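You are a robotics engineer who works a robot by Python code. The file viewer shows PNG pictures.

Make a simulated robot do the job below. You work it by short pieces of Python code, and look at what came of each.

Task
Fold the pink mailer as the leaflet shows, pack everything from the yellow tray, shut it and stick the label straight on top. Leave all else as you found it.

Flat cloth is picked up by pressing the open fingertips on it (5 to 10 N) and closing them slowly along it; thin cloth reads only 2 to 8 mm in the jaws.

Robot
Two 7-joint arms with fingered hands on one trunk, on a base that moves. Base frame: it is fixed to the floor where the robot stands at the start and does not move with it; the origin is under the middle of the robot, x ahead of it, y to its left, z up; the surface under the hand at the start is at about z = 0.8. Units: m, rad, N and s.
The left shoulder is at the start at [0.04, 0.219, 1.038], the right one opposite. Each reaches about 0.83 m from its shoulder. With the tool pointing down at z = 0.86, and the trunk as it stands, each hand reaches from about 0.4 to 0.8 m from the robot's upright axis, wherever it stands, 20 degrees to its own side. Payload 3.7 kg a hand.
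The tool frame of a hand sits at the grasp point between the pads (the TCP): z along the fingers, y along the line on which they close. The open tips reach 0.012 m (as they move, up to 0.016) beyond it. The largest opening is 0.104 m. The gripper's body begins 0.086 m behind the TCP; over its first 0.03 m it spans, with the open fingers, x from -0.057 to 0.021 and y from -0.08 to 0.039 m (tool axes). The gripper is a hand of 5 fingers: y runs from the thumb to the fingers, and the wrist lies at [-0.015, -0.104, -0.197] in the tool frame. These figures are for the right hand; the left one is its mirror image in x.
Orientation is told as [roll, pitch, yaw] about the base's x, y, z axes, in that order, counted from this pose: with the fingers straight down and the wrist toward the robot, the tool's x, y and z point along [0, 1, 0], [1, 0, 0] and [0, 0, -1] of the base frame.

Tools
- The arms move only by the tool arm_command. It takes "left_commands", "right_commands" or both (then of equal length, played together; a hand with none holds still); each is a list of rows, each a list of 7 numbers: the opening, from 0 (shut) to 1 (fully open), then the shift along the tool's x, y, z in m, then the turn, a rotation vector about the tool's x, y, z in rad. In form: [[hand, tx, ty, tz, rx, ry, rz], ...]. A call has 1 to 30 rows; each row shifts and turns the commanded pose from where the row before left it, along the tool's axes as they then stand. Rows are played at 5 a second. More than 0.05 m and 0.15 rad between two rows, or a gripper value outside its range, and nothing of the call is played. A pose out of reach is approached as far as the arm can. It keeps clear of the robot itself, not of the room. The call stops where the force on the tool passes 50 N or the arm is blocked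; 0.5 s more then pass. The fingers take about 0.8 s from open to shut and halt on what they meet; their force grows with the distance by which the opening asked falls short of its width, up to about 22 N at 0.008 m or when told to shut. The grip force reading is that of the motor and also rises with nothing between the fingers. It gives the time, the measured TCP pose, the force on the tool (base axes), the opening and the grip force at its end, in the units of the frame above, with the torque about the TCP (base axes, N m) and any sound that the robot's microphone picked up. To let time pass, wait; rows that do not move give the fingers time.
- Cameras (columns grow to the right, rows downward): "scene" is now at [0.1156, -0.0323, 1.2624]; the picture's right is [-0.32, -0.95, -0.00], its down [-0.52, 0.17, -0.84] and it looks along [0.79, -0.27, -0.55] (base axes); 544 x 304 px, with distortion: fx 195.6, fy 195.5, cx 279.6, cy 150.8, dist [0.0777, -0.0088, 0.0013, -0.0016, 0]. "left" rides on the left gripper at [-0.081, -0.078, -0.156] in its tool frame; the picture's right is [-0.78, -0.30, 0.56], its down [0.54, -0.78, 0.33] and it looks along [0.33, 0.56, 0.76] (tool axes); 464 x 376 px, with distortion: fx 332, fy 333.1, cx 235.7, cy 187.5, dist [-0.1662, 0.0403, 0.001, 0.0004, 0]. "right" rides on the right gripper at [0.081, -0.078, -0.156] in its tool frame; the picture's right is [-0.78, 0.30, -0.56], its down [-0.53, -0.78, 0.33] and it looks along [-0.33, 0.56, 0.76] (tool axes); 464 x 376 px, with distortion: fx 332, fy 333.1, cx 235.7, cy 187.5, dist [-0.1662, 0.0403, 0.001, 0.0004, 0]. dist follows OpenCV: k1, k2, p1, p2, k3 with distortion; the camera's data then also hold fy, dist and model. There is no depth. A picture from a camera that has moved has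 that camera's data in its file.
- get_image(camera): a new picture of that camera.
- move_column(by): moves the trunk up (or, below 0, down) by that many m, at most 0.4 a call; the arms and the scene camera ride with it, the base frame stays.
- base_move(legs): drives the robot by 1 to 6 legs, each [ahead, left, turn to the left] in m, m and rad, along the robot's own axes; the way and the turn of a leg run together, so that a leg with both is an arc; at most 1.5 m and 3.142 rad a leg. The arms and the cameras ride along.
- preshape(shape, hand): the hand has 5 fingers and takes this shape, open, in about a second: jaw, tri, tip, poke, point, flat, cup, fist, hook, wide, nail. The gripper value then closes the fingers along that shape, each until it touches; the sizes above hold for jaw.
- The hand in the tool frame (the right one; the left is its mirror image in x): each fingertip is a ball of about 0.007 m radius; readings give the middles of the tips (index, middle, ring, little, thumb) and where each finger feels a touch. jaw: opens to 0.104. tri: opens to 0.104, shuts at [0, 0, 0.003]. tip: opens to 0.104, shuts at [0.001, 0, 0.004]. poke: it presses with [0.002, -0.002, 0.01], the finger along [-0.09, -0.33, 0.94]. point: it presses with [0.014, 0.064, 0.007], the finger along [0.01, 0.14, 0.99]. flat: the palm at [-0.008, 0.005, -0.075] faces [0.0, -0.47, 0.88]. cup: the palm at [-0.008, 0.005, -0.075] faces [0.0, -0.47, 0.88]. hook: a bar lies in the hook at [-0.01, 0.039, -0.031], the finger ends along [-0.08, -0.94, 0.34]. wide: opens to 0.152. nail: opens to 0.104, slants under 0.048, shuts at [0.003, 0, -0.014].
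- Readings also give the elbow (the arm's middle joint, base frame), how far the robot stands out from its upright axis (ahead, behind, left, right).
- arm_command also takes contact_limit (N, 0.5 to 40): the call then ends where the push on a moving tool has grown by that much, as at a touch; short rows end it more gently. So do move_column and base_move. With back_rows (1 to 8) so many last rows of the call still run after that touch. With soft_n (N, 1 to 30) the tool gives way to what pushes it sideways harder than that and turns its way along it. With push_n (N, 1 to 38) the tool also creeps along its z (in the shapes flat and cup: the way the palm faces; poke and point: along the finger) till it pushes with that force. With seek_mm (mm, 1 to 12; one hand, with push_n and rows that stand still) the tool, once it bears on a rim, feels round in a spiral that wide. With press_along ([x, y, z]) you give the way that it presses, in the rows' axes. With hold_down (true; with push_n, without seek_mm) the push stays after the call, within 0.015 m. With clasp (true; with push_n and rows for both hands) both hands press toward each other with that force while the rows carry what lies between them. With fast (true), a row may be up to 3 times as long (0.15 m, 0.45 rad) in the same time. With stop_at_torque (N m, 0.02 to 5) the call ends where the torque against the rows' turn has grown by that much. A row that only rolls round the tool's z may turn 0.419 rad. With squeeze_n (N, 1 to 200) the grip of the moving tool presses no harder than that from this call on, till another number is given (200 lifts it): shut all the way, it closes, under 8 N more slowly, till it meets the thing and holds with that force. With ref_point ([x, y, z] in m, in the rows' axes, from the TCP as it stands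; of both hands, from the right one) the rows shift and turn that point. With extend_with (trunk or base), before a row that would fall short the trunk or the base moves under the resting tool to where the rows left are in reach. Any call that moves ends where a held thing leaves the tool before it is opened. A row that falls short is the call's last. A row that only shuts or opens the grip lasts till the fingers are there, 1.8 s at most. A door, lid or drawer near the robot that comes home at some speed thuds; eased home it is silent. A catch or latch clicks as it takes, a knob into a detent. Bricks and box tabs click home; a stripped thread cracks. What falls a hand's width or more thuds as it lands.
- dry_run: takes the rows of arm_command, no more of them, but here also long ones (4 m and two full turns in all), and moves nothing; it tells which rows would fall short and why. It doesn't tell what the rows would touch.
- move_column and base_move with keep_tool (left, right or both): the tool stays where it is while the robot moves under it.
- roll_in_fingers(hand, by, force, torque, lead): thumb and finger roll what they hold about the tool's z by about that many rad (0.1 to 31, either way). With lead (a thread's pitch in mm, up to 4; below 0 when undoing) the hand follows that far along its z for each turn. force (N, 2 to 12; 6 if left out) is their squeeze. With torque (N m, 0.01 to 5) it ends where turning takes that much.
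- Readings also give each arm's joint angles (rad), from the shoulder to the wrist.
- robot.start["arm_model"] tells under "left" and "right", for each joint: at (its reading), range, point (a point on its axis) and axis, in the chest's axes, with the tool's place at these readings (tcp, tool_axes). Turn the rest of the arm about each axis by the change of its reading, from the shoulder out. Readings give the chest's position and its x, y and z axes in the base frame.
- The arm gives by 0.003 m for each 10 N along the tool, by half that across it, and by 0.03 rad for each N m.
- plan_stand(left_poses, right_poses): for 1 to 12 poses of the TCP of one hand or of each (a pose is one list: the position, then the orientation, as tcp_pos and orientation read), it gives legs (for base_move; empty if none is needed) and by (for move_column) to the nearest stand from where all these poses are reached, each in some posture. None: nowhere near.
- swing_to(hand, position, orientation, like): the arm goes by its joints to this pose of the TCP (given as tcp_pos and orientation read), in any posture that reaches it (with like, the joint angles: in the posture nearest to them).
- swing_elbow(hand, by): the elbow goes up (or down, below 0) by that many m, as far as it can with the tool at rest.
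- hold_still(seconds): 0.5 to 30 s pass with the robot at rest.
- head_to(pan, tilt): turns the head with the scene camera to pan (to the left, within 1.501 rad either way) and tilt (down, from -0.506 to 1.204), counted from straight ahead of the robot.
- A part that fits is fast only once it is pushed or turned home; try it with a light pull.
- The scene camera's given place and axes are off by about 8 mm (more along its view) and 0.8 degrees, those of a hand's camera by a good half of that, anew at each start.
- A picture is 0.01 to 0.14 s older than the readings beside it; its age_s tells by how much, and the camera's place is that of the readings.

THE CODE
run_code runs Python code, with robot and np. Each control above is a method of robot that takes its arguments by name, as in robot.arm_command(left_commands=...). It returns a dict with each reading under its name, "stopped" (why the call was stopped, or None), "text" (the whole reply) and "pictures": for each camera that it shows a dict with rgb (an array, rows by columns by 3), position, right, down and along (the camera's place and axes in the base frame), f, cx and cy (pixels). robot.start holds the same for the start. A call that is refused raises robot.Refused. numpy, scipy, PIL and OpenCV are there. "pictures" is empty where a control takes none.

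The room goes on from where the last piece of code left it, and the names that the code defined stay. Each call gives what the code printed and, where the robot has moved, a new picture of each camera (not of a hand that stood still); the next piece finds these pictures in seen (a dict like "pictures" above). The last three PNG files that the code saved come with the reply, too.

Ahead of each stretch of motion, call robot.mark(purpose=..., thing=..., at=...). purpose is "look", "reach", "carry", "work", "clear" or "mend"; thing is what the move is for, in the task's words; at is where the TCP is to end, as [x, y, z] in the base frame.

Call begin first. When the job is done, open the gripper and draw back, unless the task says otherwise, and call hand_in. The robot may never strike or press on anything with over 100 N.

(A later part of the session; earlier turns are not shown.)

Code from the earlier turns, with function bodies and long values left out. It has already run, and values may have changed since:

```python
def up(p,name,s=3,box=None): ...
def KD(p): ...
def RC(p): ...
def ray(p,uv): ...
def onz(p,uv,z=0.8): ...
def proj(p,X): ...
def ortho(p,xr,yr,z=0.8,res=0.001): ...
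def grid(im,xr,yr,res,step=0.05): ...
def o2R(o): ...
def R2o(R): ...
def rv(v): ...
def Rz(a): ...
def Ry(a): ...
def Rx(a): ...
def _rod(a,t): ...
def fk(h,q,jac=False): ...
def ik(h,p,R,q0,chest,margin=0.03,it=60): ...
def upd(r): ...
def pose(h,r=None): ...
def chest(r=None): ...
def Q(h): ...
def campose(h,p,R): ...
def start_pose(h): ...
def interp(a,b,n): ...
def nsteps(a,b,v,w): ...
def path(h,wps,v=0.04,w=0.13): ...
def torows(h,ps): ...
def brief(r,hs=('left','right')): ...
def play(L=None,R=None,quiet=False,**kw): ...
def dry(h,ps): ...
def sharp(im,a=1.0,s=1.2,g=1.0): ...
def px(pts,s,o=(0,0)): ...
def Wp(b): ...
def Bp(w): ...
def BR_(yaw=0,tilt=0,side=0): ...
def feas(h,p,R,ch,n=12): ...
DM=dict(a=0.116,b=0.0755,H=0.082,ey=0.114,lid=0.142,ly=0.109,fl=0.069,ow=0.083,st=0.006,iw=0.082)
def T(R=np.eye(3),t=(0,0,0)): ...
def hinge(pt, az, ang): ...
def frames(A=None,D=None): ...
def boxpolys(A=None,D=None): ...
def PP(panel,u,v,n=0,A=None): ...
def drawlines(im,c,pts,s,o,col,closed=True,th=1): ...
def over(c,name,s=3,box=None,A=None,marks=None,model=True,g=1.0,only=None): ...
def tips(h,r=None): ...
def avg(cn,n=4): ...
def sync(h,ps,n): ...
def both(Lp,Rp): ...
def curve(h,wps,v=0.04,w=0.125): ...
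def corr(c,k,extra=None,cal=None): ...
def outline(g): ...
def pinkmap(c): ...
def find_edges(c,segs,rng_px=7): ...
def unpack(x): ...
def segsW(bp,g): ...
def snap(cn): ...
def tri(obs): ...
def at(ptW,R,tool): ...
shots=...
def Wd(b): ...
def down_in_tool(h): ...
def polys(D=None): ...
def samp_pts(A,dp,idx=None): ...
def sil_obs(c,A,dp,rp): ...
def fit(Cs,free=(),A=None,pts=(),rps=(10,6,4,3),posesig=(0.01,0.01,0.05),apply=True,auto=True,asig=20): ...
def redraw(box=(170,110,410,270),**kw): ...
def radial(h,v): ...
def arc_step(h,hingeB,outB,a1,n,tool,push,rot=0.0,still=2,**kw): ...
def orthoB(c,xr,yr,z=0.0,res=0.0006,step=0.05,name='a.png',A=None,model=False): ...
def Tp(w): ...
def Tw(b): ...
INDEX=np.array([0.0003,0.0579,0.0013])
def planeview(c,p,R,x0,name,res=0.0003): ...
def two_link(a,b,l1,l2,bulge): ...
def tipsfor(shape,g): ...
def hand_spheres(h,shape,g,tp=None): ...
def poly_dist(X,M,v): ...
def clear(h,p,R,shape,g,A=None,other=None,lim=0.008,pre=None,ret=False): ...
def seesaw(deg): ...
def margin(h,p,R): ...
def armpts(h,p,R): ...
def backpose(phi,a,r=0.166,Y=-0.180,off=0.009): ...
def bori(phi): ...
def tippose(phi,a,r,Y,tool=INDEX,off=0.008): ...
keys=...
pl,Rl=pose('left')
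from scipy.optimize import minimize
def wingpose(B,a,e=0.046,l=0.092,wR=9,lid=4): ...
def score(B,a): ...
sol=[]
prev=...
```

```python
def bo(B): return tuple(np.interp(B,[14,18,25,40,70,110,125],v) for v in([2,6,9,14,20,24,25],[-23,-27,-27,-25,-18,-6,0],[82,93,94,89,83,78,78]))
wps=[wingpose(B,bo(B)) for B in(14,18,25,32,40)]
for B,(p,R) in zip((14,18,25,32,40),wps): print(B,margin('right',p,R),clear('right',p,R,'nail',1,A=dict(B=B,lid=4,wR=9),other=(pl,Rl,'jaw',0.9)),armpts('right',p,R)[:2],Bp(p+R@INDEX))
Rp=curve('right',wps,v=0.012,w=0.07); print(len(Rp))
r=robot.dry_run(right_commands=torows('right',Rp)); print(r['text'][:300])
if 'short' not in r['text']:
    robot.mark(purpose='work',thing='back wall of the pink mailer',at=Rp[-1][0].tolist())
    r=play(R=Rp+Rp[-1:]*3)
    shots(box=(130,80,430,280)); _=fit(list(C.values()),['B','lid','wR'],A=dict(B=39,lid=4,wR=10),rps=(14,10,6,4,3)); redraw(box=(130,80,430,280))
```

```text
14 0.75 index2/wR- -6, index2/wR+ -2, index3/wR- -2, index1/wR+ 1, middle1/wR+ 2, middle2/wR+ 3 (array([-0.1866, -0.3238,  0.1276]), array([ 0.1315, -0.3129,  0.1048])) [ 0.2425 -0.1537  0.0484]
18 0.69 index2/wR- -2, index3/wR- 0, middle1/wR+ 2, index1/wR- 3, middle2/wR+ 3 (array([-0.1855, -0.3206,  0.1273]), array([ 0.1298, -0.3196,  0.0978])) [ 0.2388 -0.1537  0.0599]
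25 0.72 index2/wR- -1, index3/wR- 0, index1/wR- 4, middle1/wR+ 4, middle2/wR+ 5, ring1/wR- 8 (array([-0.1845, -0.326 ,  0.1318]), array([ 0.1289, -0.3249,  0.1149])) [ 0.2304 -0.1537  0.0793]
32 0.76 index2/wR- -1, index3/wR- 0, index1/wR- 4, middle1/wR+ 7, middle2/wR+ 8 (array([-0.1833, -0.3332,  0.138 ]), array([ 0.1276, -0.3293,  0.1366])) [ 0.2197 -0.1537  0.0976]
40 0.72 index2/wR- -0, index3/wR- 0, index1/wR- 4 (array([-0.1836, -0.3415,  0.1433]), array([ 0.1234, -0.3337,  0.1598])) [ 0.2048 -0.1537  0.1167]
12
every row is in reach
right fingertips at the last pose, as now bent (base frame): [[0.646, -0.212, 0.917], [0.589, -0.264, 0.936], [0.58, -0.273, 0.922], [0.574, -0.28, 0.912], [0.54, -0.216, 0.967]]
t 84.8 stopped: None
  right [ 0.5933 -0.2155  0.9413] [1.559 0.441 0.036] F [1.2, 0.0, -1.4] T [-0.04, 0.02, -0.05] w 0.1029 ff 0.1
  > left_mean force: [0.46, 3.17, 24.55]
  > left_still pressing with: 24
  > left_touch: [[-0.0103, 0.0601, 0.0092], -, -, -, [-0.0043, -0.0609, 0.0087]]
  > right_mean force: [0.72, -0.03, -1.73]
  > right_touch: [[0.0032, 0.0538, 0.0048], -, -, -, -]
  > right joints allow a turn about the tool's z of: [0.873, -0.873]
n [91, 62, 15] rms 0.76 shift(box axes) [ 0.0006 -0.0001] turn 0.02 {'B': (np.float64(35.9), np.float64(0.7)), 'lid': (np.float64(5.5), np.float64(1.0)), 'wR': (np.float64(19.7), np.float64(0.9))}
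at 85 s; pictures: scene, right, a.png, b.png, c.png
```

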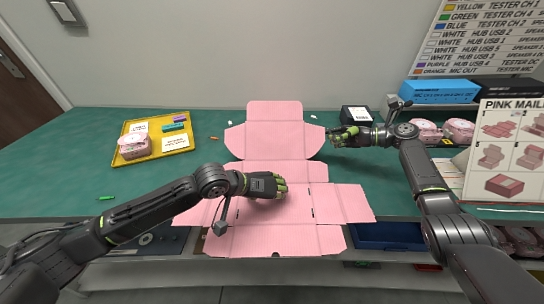

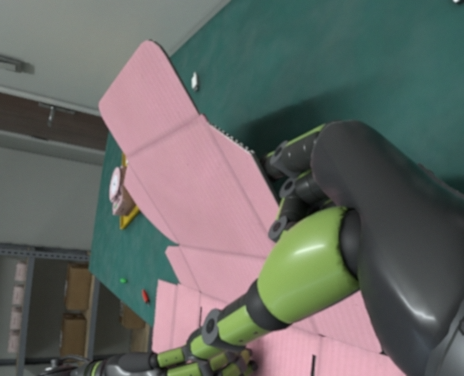

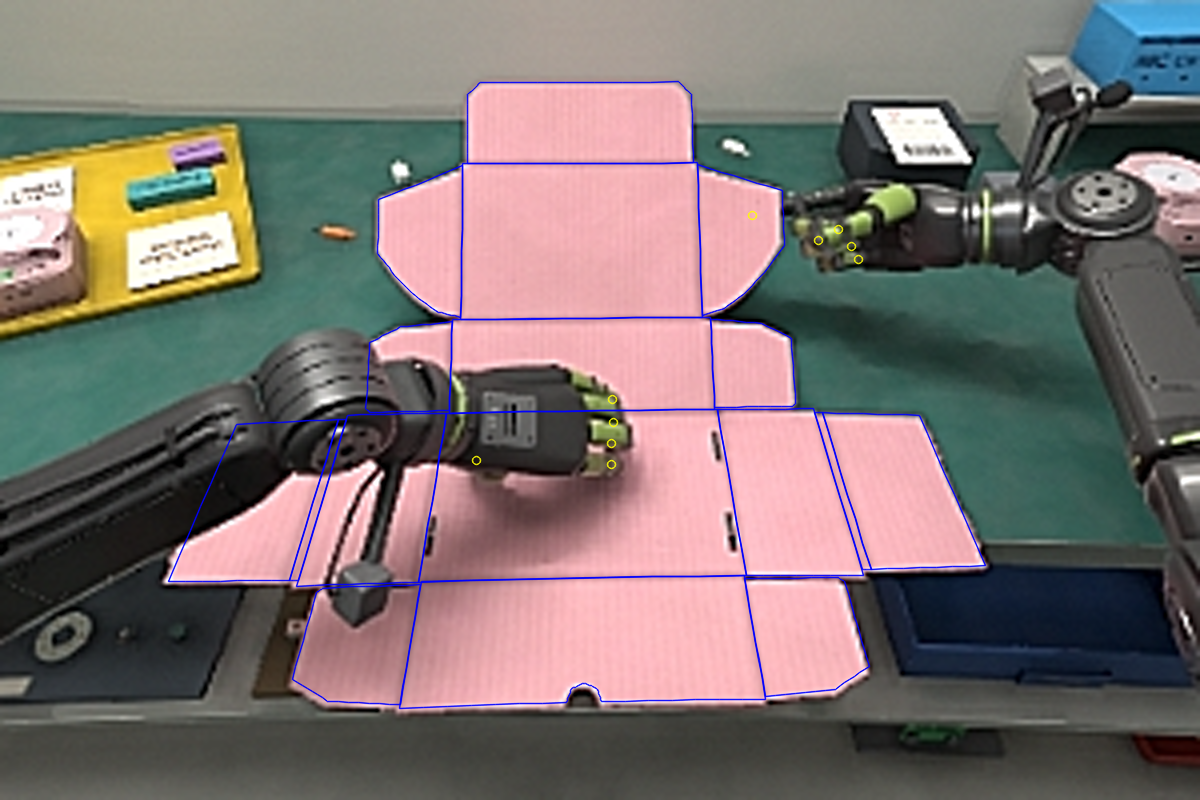

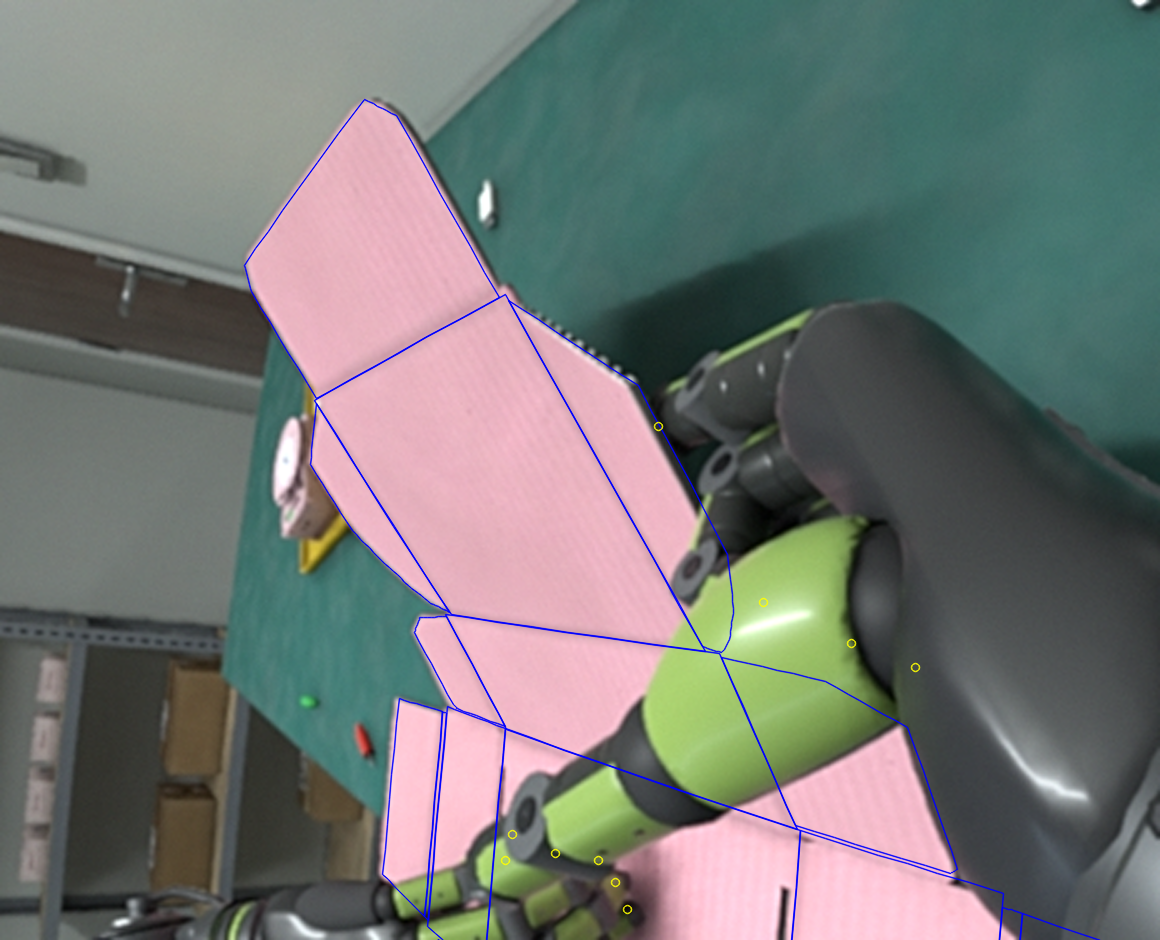

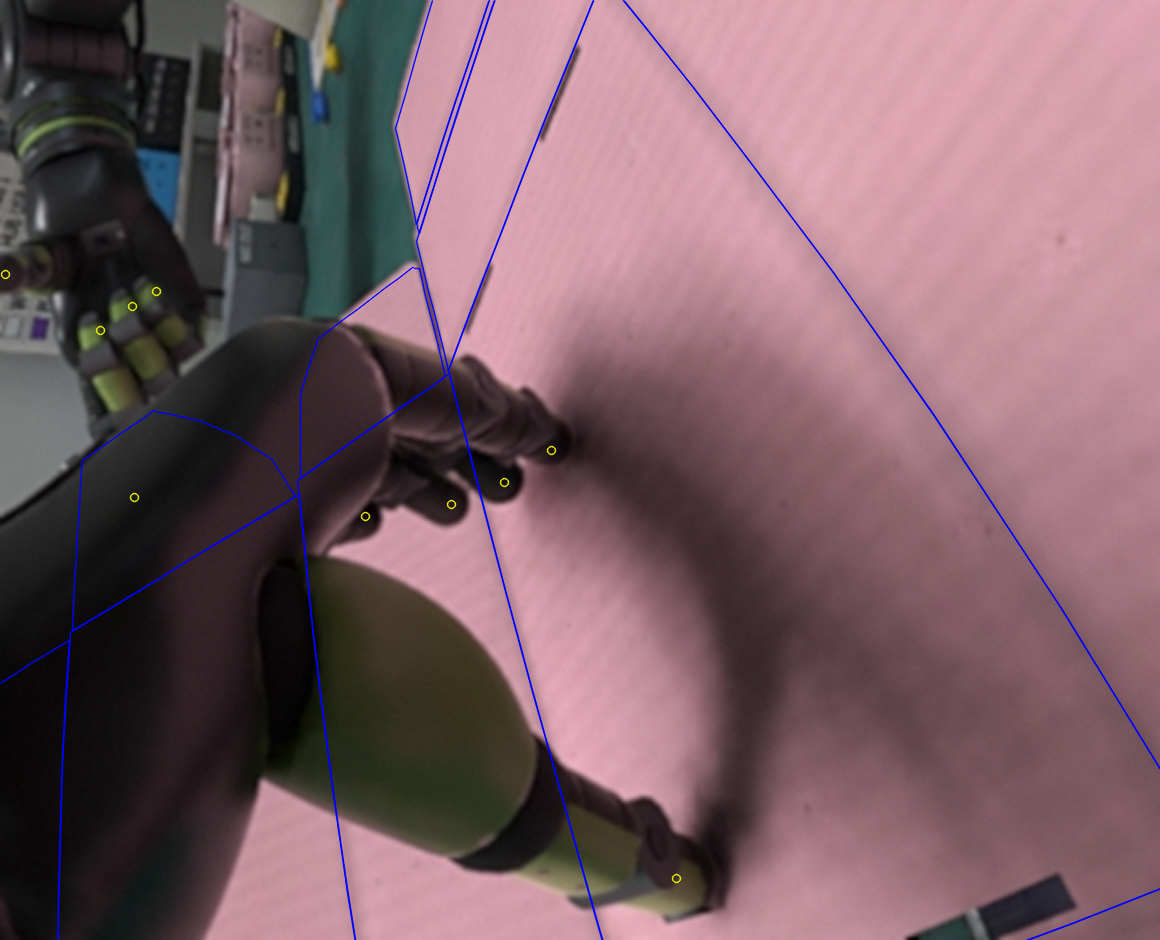

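```python
Bs=(46,58,72,86,100)
wps=[wingpose(B,bo(B),e=np.interp(B,[40,70],[0.046,0.038]),wR=19,lid=5.5) for B in Bs]
for B,(p,R) in zip(Bs,wps): print(B,margin('right',p,R),clear('right',p,R,'nail',1,A=dict(B=B,lid=5.5,wR=19),other=(pl,Rl,'jaw',0.9)),'|',clear('left',pl,Rl,'jaw',0.9,A=dict(B=B,lid=5.5,wR=19)))
Rp=curve('right',wps,v=0.018,w=0.07); print(len(Rp))
r=robot.dry_run(right_commands=torows('right',Rp)); print(r['text'][:300])
if 'short' not in r['text']:
    robot.mark(purpose='work',thing='back wall of the pink mailer',at=Rp[-1][0].tolist())
    r=play(R=Rp+Rp[-1:]*3)
    SB=(130,40,430,270)
    shots(box=SB); _=fit(list(C.values()),['B','lid','wR'],A=dict(B=100,lid=5.5,wR=19),rps=(14,10,6,4,3)); redraw(box=SB)
```

```text
46 0.73 index3/wR- -0, index2/wR- 5, index1/wR- 8 | index3/base+ -2, thumb3/base+ -2, index3/table -1, thumb3/table -1, middle3/base+ 5, middle3/table 7
58 0.72 index3/wR- -0, middle1/wR- 6, index2/wR- 6, middle2/wR- 7 | index3/base+ -2, thumb3/base+ -2, index3/table -1, thumb3/table -1, middle3/base+ 5, middle3/table 7
72 0.73 index3/wR- -0, middle1/wR- 3, middle2/wR- 4, middle2/wR+ 7, index2/wR- 8 | index3/base+ -2, thumb3/base+ -2, index3/table -1, thumb3/table -1, middle3/base+ 5, middle3/table 7
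86 0.79 index3/wR- -0, middle1/wR- 4, middle2/wR- 5 | index3/base+ -2, thumb3/base+ -2, index3/table -1, thumb3/table -1, middle3/base+ 5, middle3/table 7
100 0.79 index3/wR- -0, middle1/wR- 5, middle2/wR- 6 | index3/base+ -2, thumb3/base+ -2, index3/table -1, thumb3/table -1, middle3/base+ 5, middle3/table 7
11
every row is in reach
right fingertips at the last pose, as now bent (base frame): [[0.479, -0.168, 0.969], [0.429, -0.229, 0.979], [0.426, -0.241, 0.966], [0.425, -0.25, 0.955], [0.365, -0.19, 0.987]]
t 88.0 stopped: None
  right [ 0.4223 -0.1819  0.9792] [1.378 0.151 0.189] F [1.2, -2.8, 1.3] T [0.04, -0.08, -0.13] w 0.1041 ff 0.0
  > left_mean force: [0.46, 1.78, 24.11]
  > left_still pressing with: 24
  > left_touch: [[-0.0098, 0.059, 0.0085], -, -, -, [-0.0035, -0.061, 0.0092]]
  > right_mean force: [0.41, -1.5, 0.67]
  > right_touch: [[-0.0011, 0.0574, 0.0064], -, -, -, -]
  > right joints allow a turn about the tool's z of: [2.269, -1.745]
n [24, 27, 14] rms 0.50 shift(box axes) [-0.0018 -0.001 ] turn -0.02 {'B': (np.float64(93.3), np.float64(1.0)), 'lid': (np.float64(9.0), np.float64(1.5)), 'wR': (np.float64(28.8), np.float64(1.9))}
at 88 s; pictures: scene, right, a.png, b.png, c.png
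```

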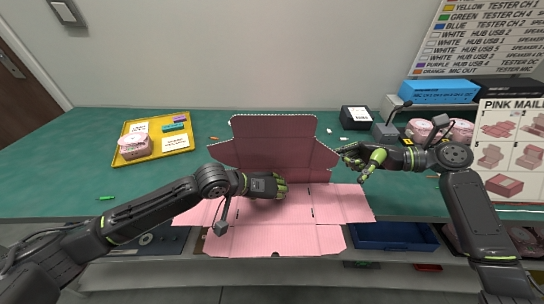

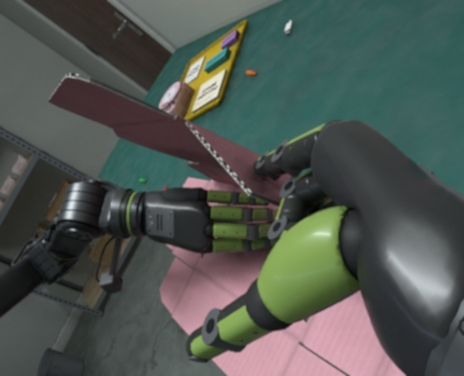

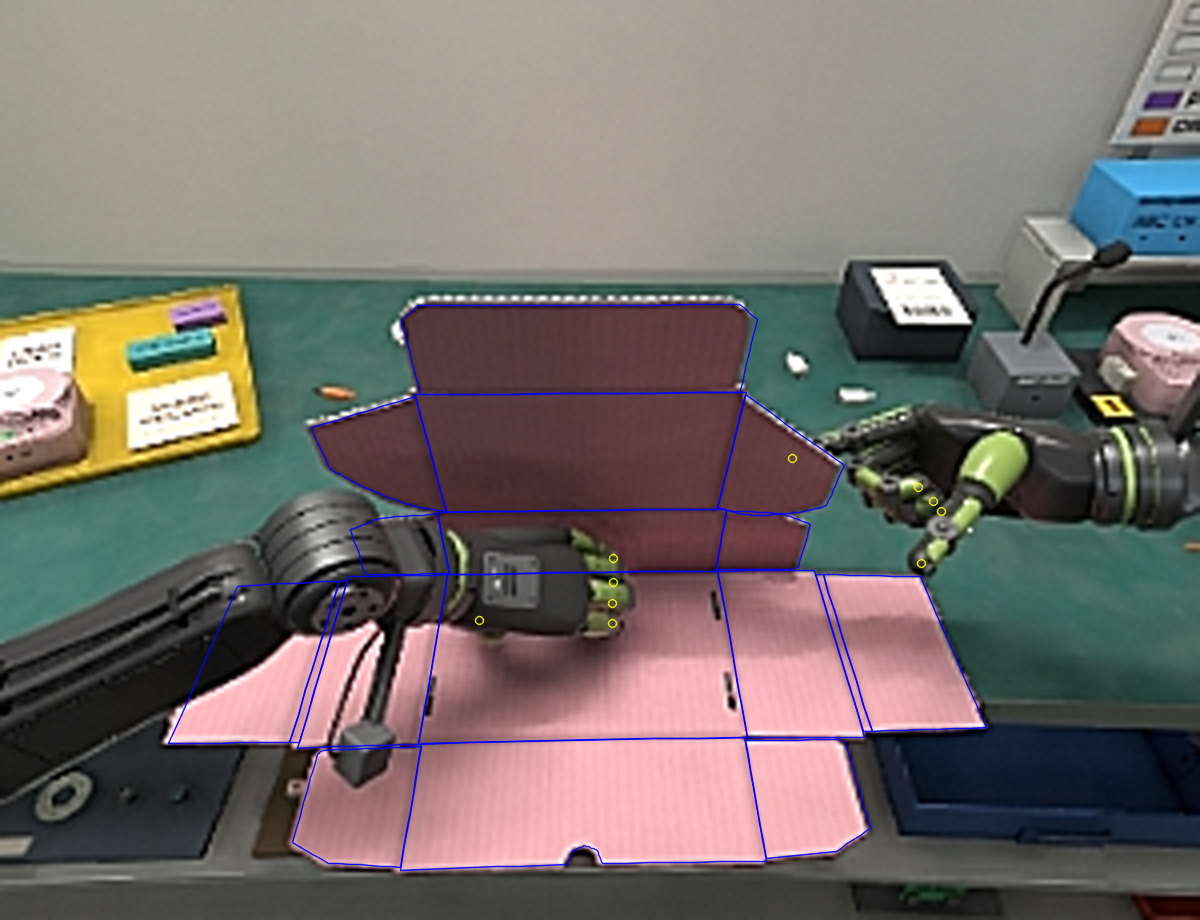

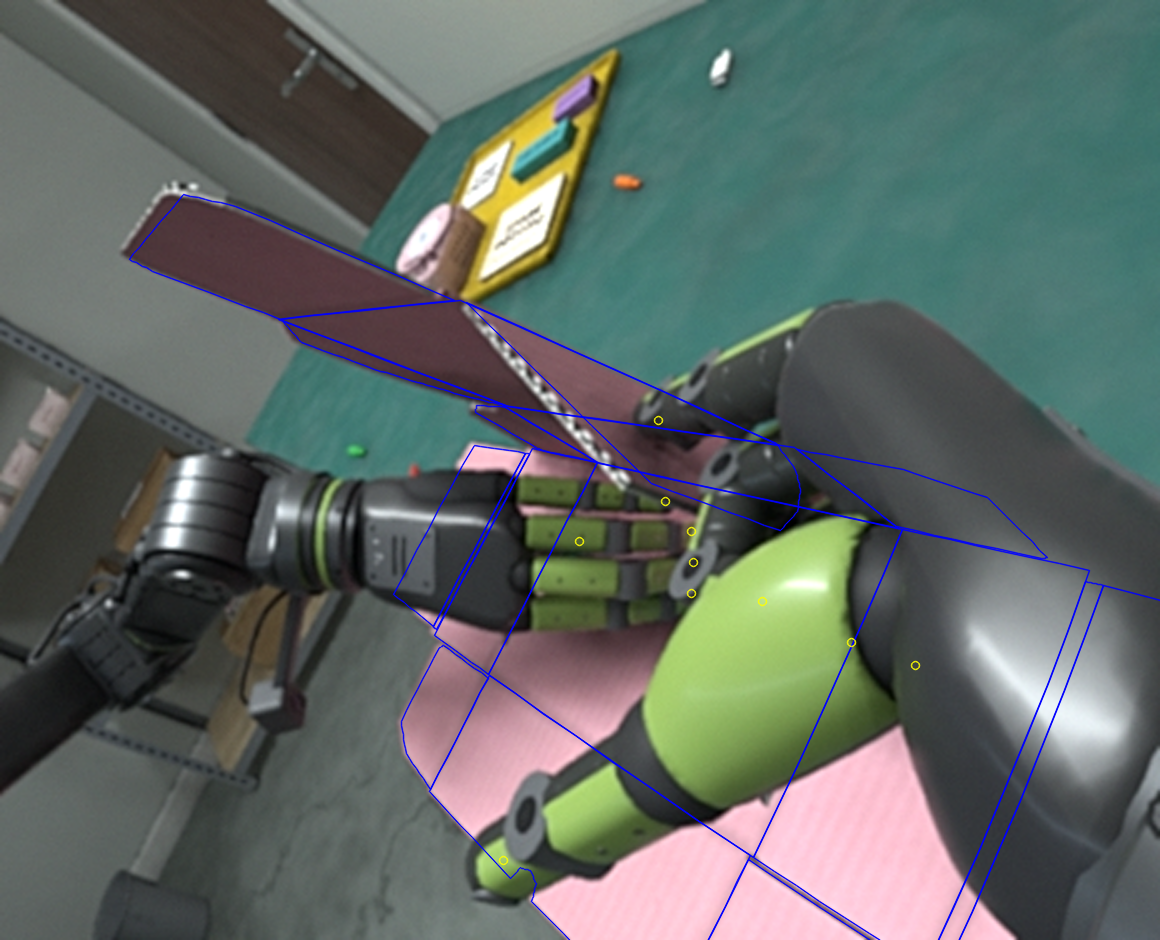

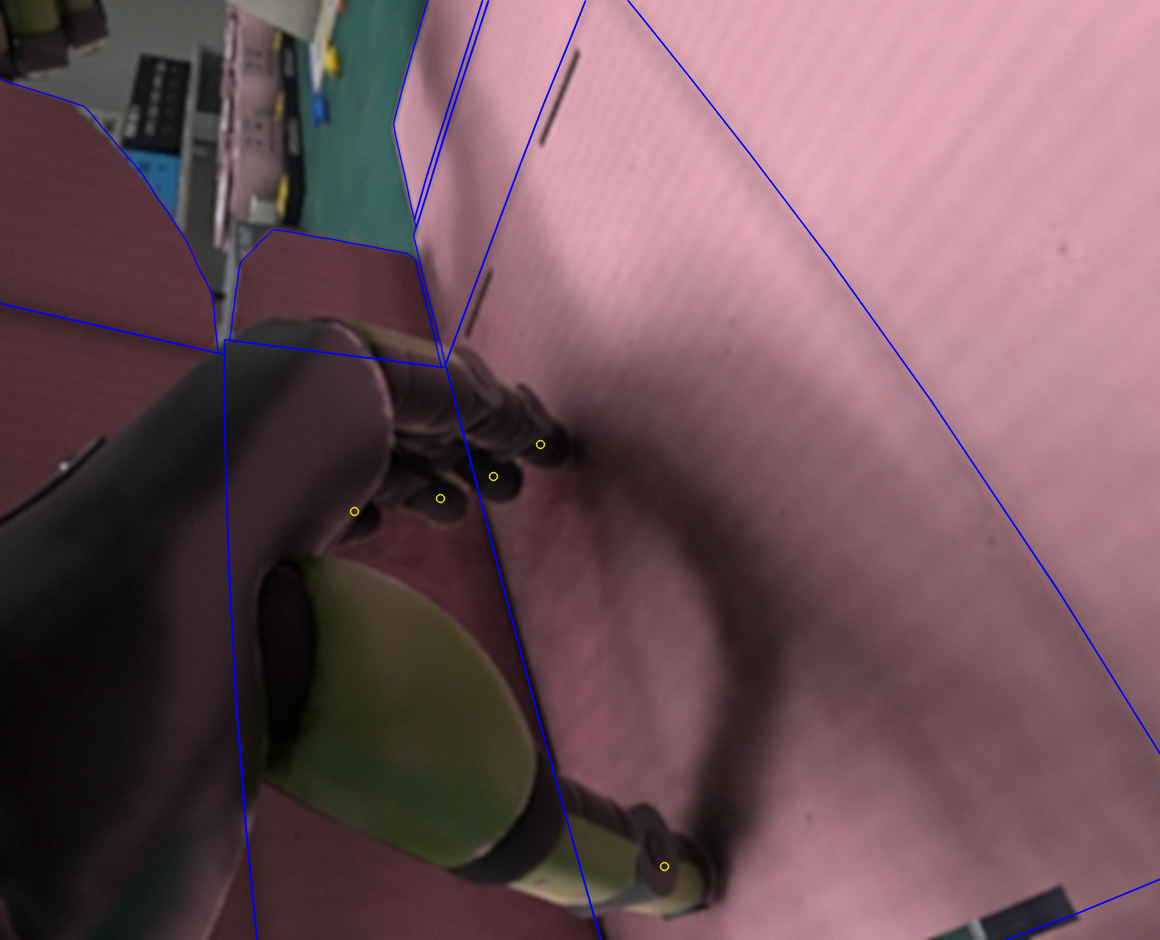

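```python
p,R=pose('right')
Rp=path('right',[(p+Wd([0.07,-0.012,0.012]),R)],v=0.02)
r=play(R=Rp+Rp[-1:]*2)
shots(box=SB); _=fit(list(C.values()),['B','lid','wR'],A=dict(B=78,lid=2,wR=20),rps=(20,14,10,6,4,3)); redraw(box=SB)
```

```text
t 90.4 stopped: None
  right [ 0.4897 -0.2076  0.9898] [1.378 0.152 0.19 ] F [0.6, -0.1, 0.8] T [-0.05, 0.03, -0.03] w 0.1041 ff 0.1
  > left_mean force: [0.13, 2.02, 24.82]
  > left_still pressing with: 24
  > left_touch: [[-0.0099, 0.0585, 0.0089], -, -, -, [-0.0034, -0.0592, 0.0084]]
  > right_mean force: [0.99, -0.5, -0.59]
  > right_touch: [[0.0023, 0.0557, 0.0055], -, -, -, -]
  > right joints allow a turn about the tool's z of: [1.745, -1.396]
n [89, 42, 21] rms 0.73 shift(box axes) [0.001  0.0021] turn -0.14 {'B': (np.float64(77.1), np.float64(0.9)), 'lid': (np.float64(0.5), np.float64(1.2)), 'wR': (np.float64(15.3), np.float64(1.7))}
at 90 s; pictures: scene, right, left, a.png, b.png, c.png
```

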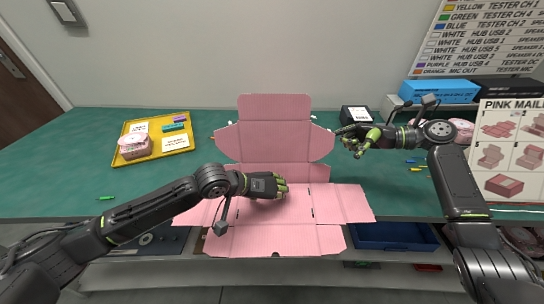

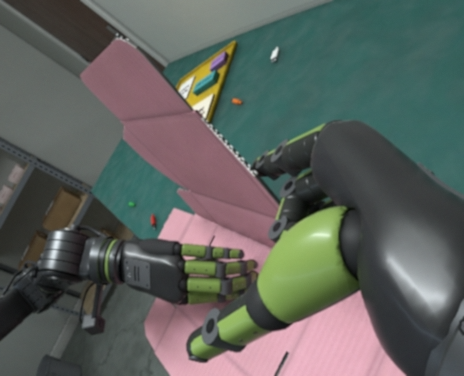

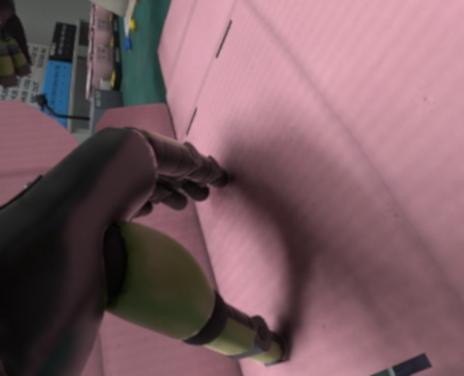

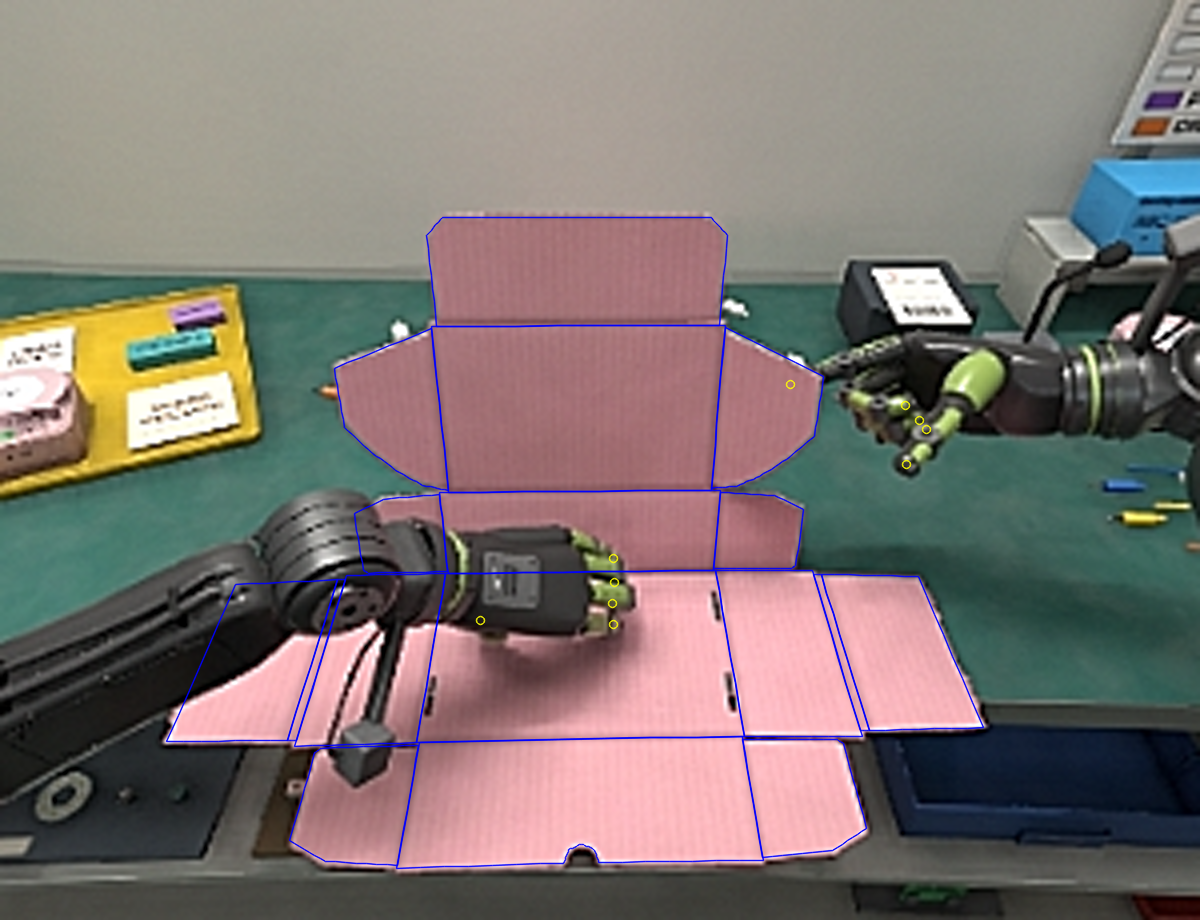

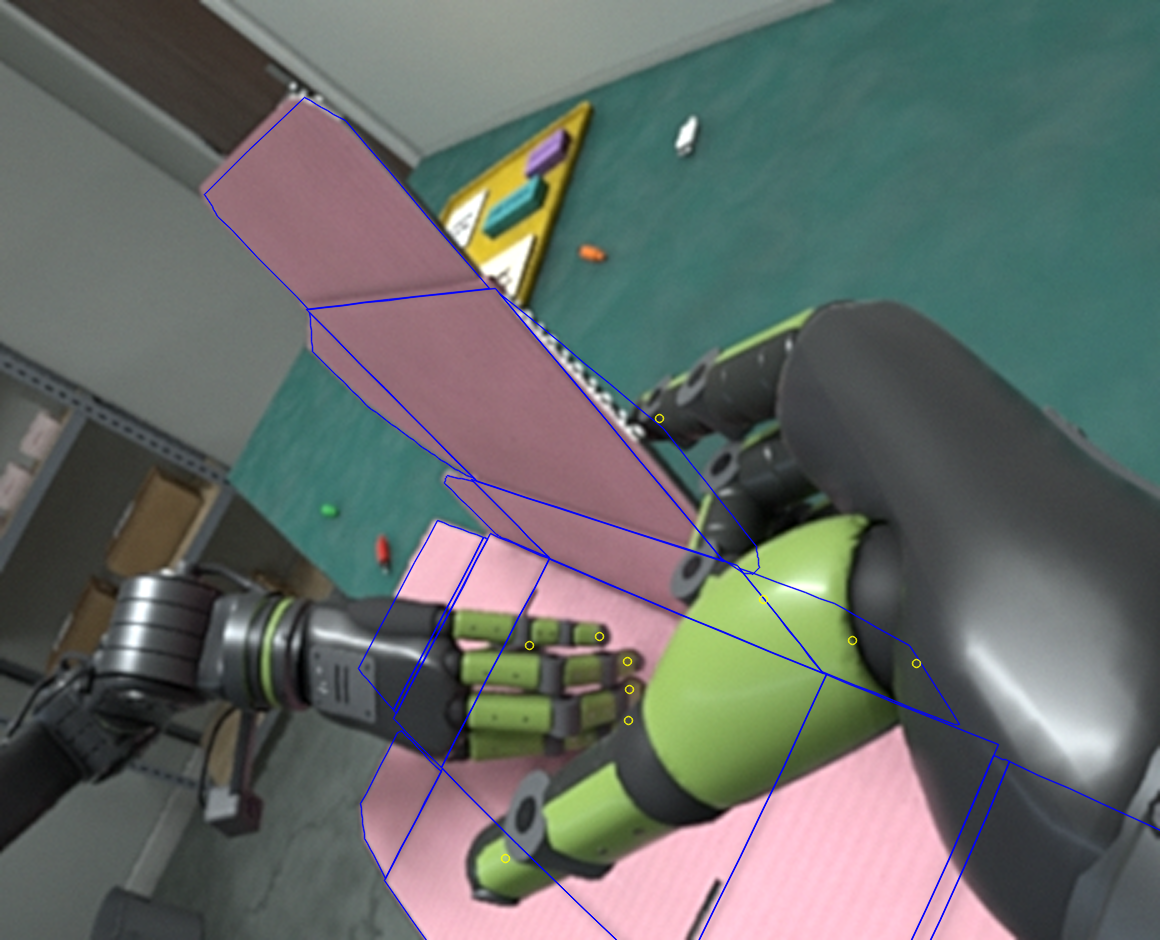

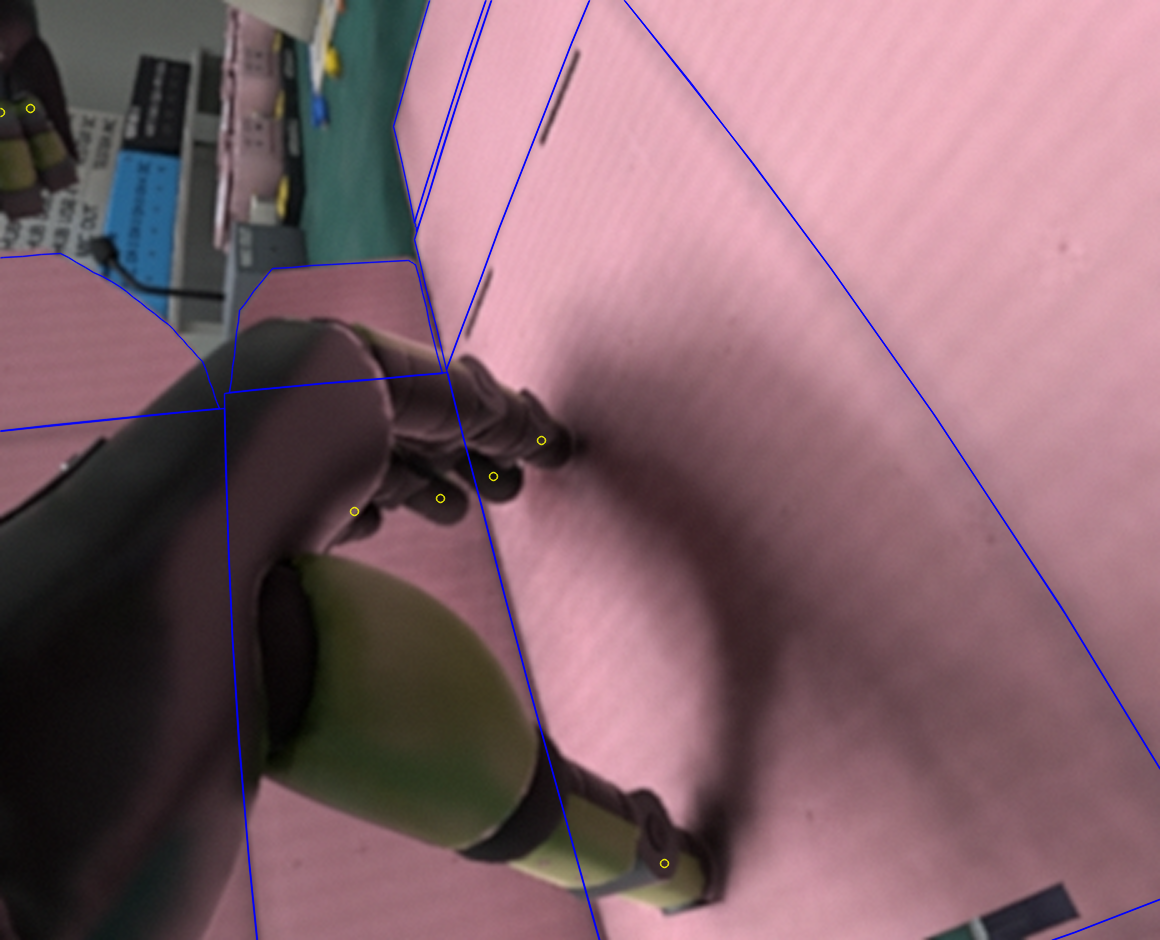

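```python
wps=[wingpose(B,bo(B),e=0.042,wR=15,lid=1) for B in (64,50)]
Rp=curve('right',wps,v=0.02,w=0.08)
r=play(R=Rp+Rp[-1:]*3)
shots(box=SB); _=fit(list(C.values()),['B','lid','wR'],A=dict(B=56,lid=0,wR=10),rps=(24,14,10,6,4,3)); redraw(box=SB)
```

```text
off right [0.0004 0.003  0.001 ] 0.004
t 92.5 stopped: None
  right [ 0.572  -0.2044  0.9618] [1.521 0.394 0.07 ] F [0.5, 0.2, 0.1] T [-0.02, 0.01, 0.03] w 0.1002 ff 0.0
  > left_mean force: [-0.11, 1.79, 25.18]
  > left_still pressing with: 24
  > left_touch: [[-0.0098, 0.0602, 0.0092], -, -, -, [-0.0039, -0.0601, 0.009]]
  > right_mean force: [0.37, -0.34, -0.4]
  > right_touch: [[0.0036, 0.05, 0.006], -, -, -, -]
  > right joints allow a turn about the tool's z of: [1.047, -1.047]
n [90, 59, 18] rms 0.88 shift(box axes) [ 0.0014 -0.0015] turn 0.24 {'B': (np.float64(52.8), np.float64(0.8)), 'lid': (np.float64(-0.5), np.float64(1.1)), 'wR': (np.float64(14.7), np.float64(1.0))}
at 92 s; pictures: scene, right, a.png, b.png, c.png
```

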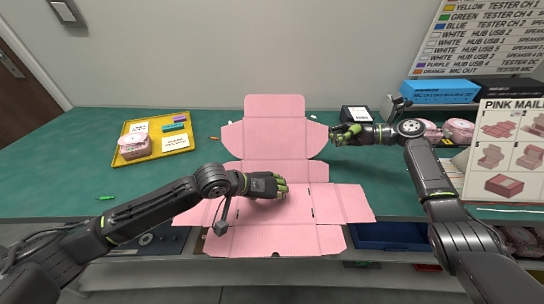

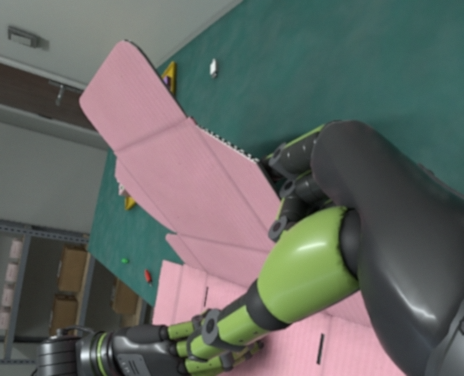

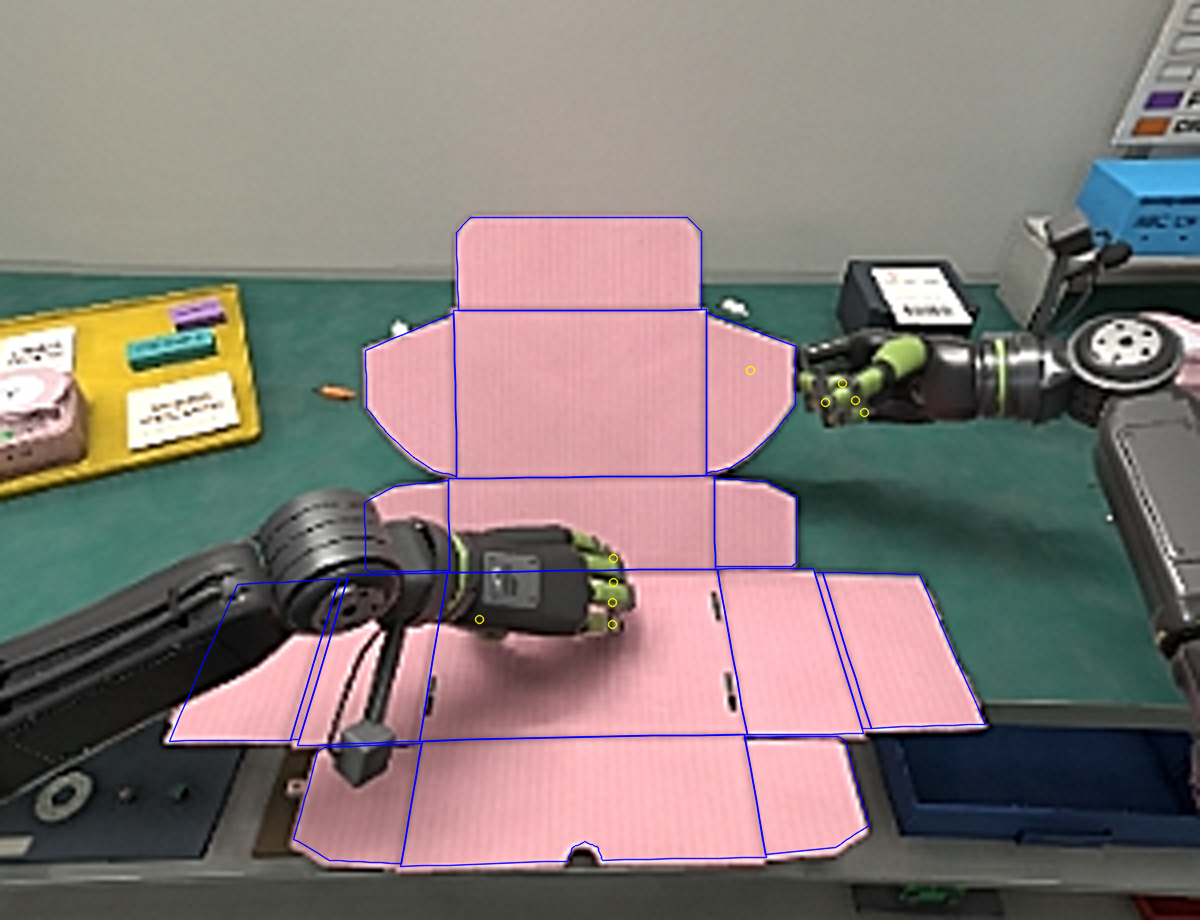

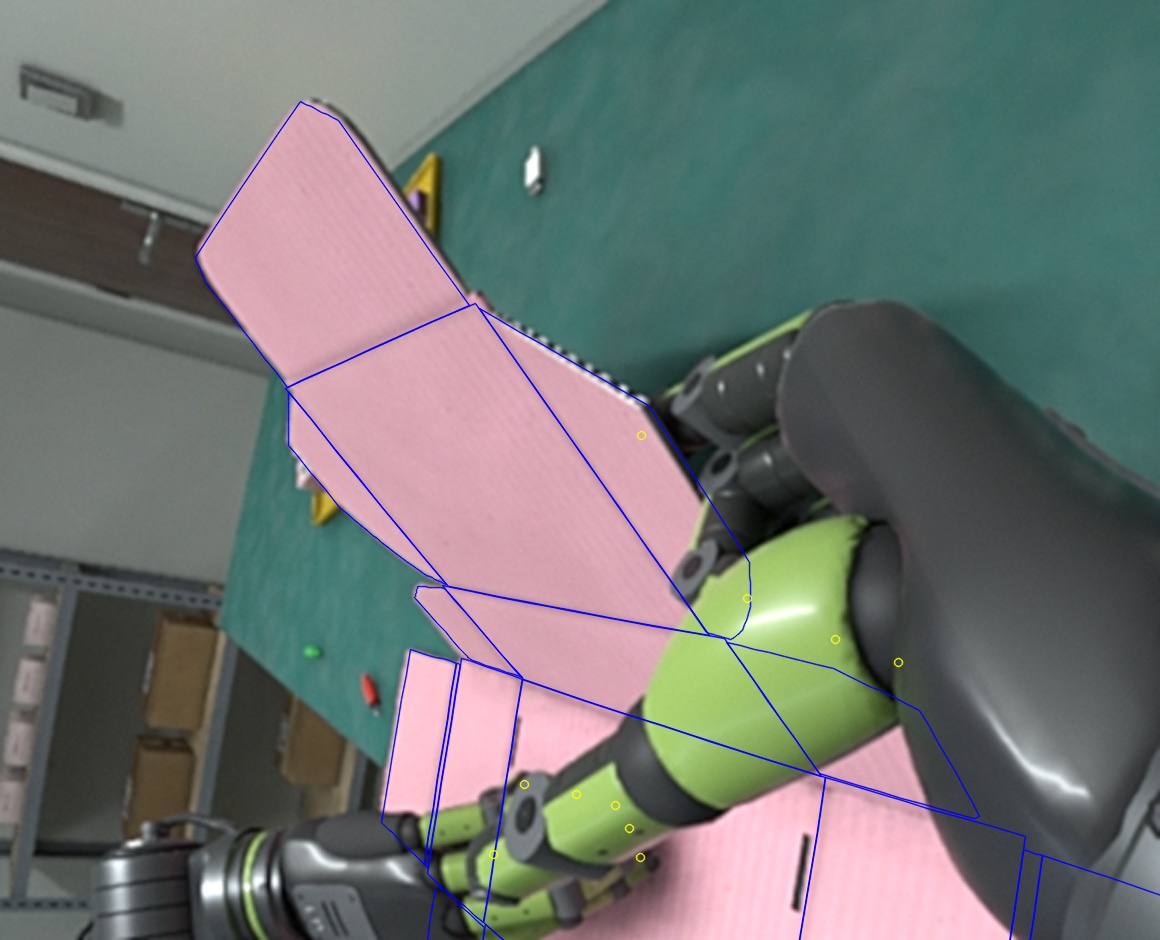

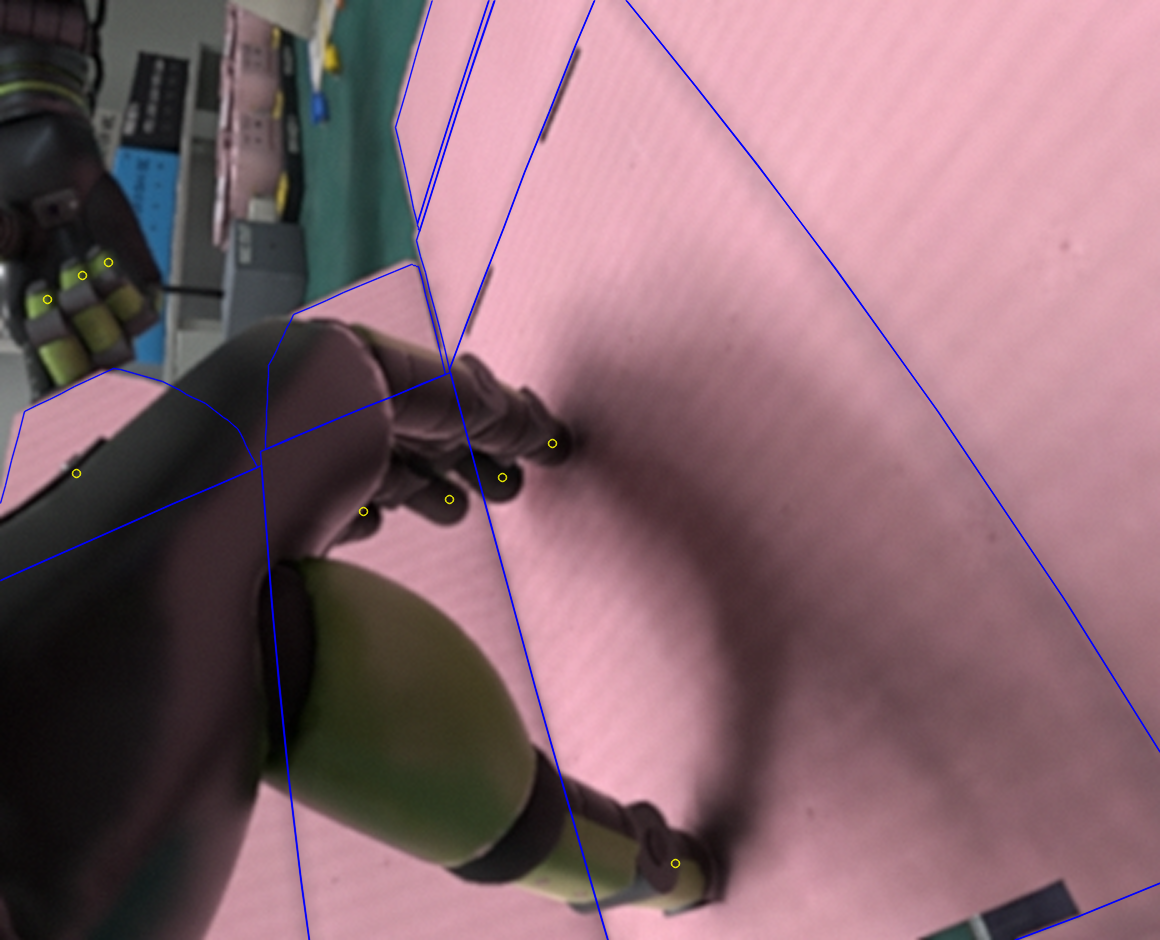

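```python
RLo=BR_(-45,0,8); pLo=Wp([0.02,0.25,0.013])
print(margin('left',pLo,RLo),[clear('left',pLo,RLo,'jaw',0.65,A=dict(B=B,lid=8),lim=0.012) for B in(100,130,150,165)])
def lidA(B): return dict(B=B,lid=np.interp(B,[40,95],[0,8]),wR=8)
def flappose(B,a,u=0.014,v=-0.083):
    R=BR_(*a); return at(PP('flap',u,v,-0.008,lidA(B)),R,INDEX),R
def qcost(h,p,R,q0):
    q,e,pts=ik(h,p,R,q0,chest(),margin=0.15,it=25); return e,q
def score(B,a,q0):
    p,R=flappose(B,a); c=clear('right',p,R,'nail',1,A=lidA(B),other=(pLo,RLo,'jaw',0.65),lim=0.02,ret=True); s=0
    for (n,k),d in c.items():
        if n=='index3' and k=='flap-': continue
        if n.startswith('index') and k=='flap-': s+=max(0,0.001-d)**2*3
        else: s+=max(0,(0.015 if k=='table' or 'other' in k else 0.012)-d)**2
    return s*1e6+qcost('right',p,R,q0)[0]*3000
prev=np.array([10,-20,65.]); sol=[]; q0=Q('right')
for B in(42,55,70,85,100,115,130,145,158):
    f=lambda a:score(B,a,q0)+0.01*np.sum((a-prev)**2)
    o=minimize(f,prev,method='Nelder-Mead',options=dict(maxfev=90,initial_simplex=prev+np.r_[np.zeros((1,3)),np.eye(3)*10])); prev=o.x; sol.append((B,prev.copy()))
    p,R=flappose(B,prev); q0=qcost('right',p,R,q0)[1]
    print(B,prev.round(),margin('right',p,R),clear('right',p,R,'nail',1,A=lidA(B),other=(pLo,RLo,'jaw',0.65),lim=0.012),Bp(p+R@[-0.015,-0.104,-0.197]))
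```

```text
0.58 ['index3/iL+ -0, thumb3/iL+ 1, middle3/iL+ 1, index3/table 2, thumb3/table 3, middle3/table 3, index3/sL+ 6, ring3/iL+ 8, ring3/table 10, index3/oL+ 11', 'index3/iL+ -0, thumb3/iL+ 1, middle3/iL+ 1, index3/table 2, thumb3/table 3, middle3/table 3, index3/sL+ 6, ring3/iL+ 8, ring3/table 10, index3/oL+ 11', 'index3/iL+ -0, thumb3/iL+ 1, middle3/iL+ 1, index3/table 2, thumb3/table 3, middle3/table 3, index3/sL+ 6, ring3/iL+ 8, ring3/table 10, index3/oL+ 11', 'index3/iL+ -0, thumb3/iL+ 1, middle3/iL+ 1, index3/table 2, thumb3/table 3, middle3/table 3, index3/sL+ 6, ring3/iL+ 8, ring3/table 10, index3/oL+ 11']
42 [ 10. -66.  99.] -- index2/flap- -3, index3/flap- -0, index3/lid- 8, index1/flap- 9, index2/lid- 10, palm/wR+ 10 [ 0.1835 -0.2921  0.2835]
55 [ 17. -64.  98.] 0.47 index3/flap- 0, index2/flap- 1, index3/lid- 8, index1/flap- 10, index2/lid- 12 [ 0.1687 -0.3006  0.3224]
70 [ 17. -63.  98.] 0.56 index3/flap- 0, index2/flap- 2, index3/lid- 8, index1/flap- 11, index2/lid- 12 [ 0.1059 -0.3014  0.3513]
85 [ 20. -59.  97.] 0.65 index3/flap- 0, index2/flap- 4, index3/lid- 8, index2/lid- 12, middle1/flap+ 12 [ 0.0431 -0.3062  0.3567]
100 [ 23. -59.  95.] 0.70 index3/flap- 0, index2/flap- 6, index3/lid- 8, index2/lid- 12, middle1/flap- 12 [-0.0031 -0.3068  0.3547]
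115 [ 26. -59.  90.] 0.67 index3/flap- -0, index2/flap- 8, index3/lid- 8, index2/lid- 12 [-0.0357 -0.3037  0.3405]
130 [ 29. -58.  83.] 0.56 index3/flap- -0, index3/lid- 8, index2/flap- 9, index2/lid- 11 [-0.0577 -0.2945  0.3156]
145 [ 31. -52.  72.] 0.46 index3/flap- -0, index3/lid- 8, index2/flap- 10, index2/lid- 11 [-0.0805 -0.2807  0.2825]
158 [ 26. -39.  63.] 0.28 index3/flap- -0, index3/lid- 8, index2/flap- 10, index2/lid- 11 [-0.1357 -0.281   0.2394]
at 92 s; pictures: none, as the robot has not moved
```

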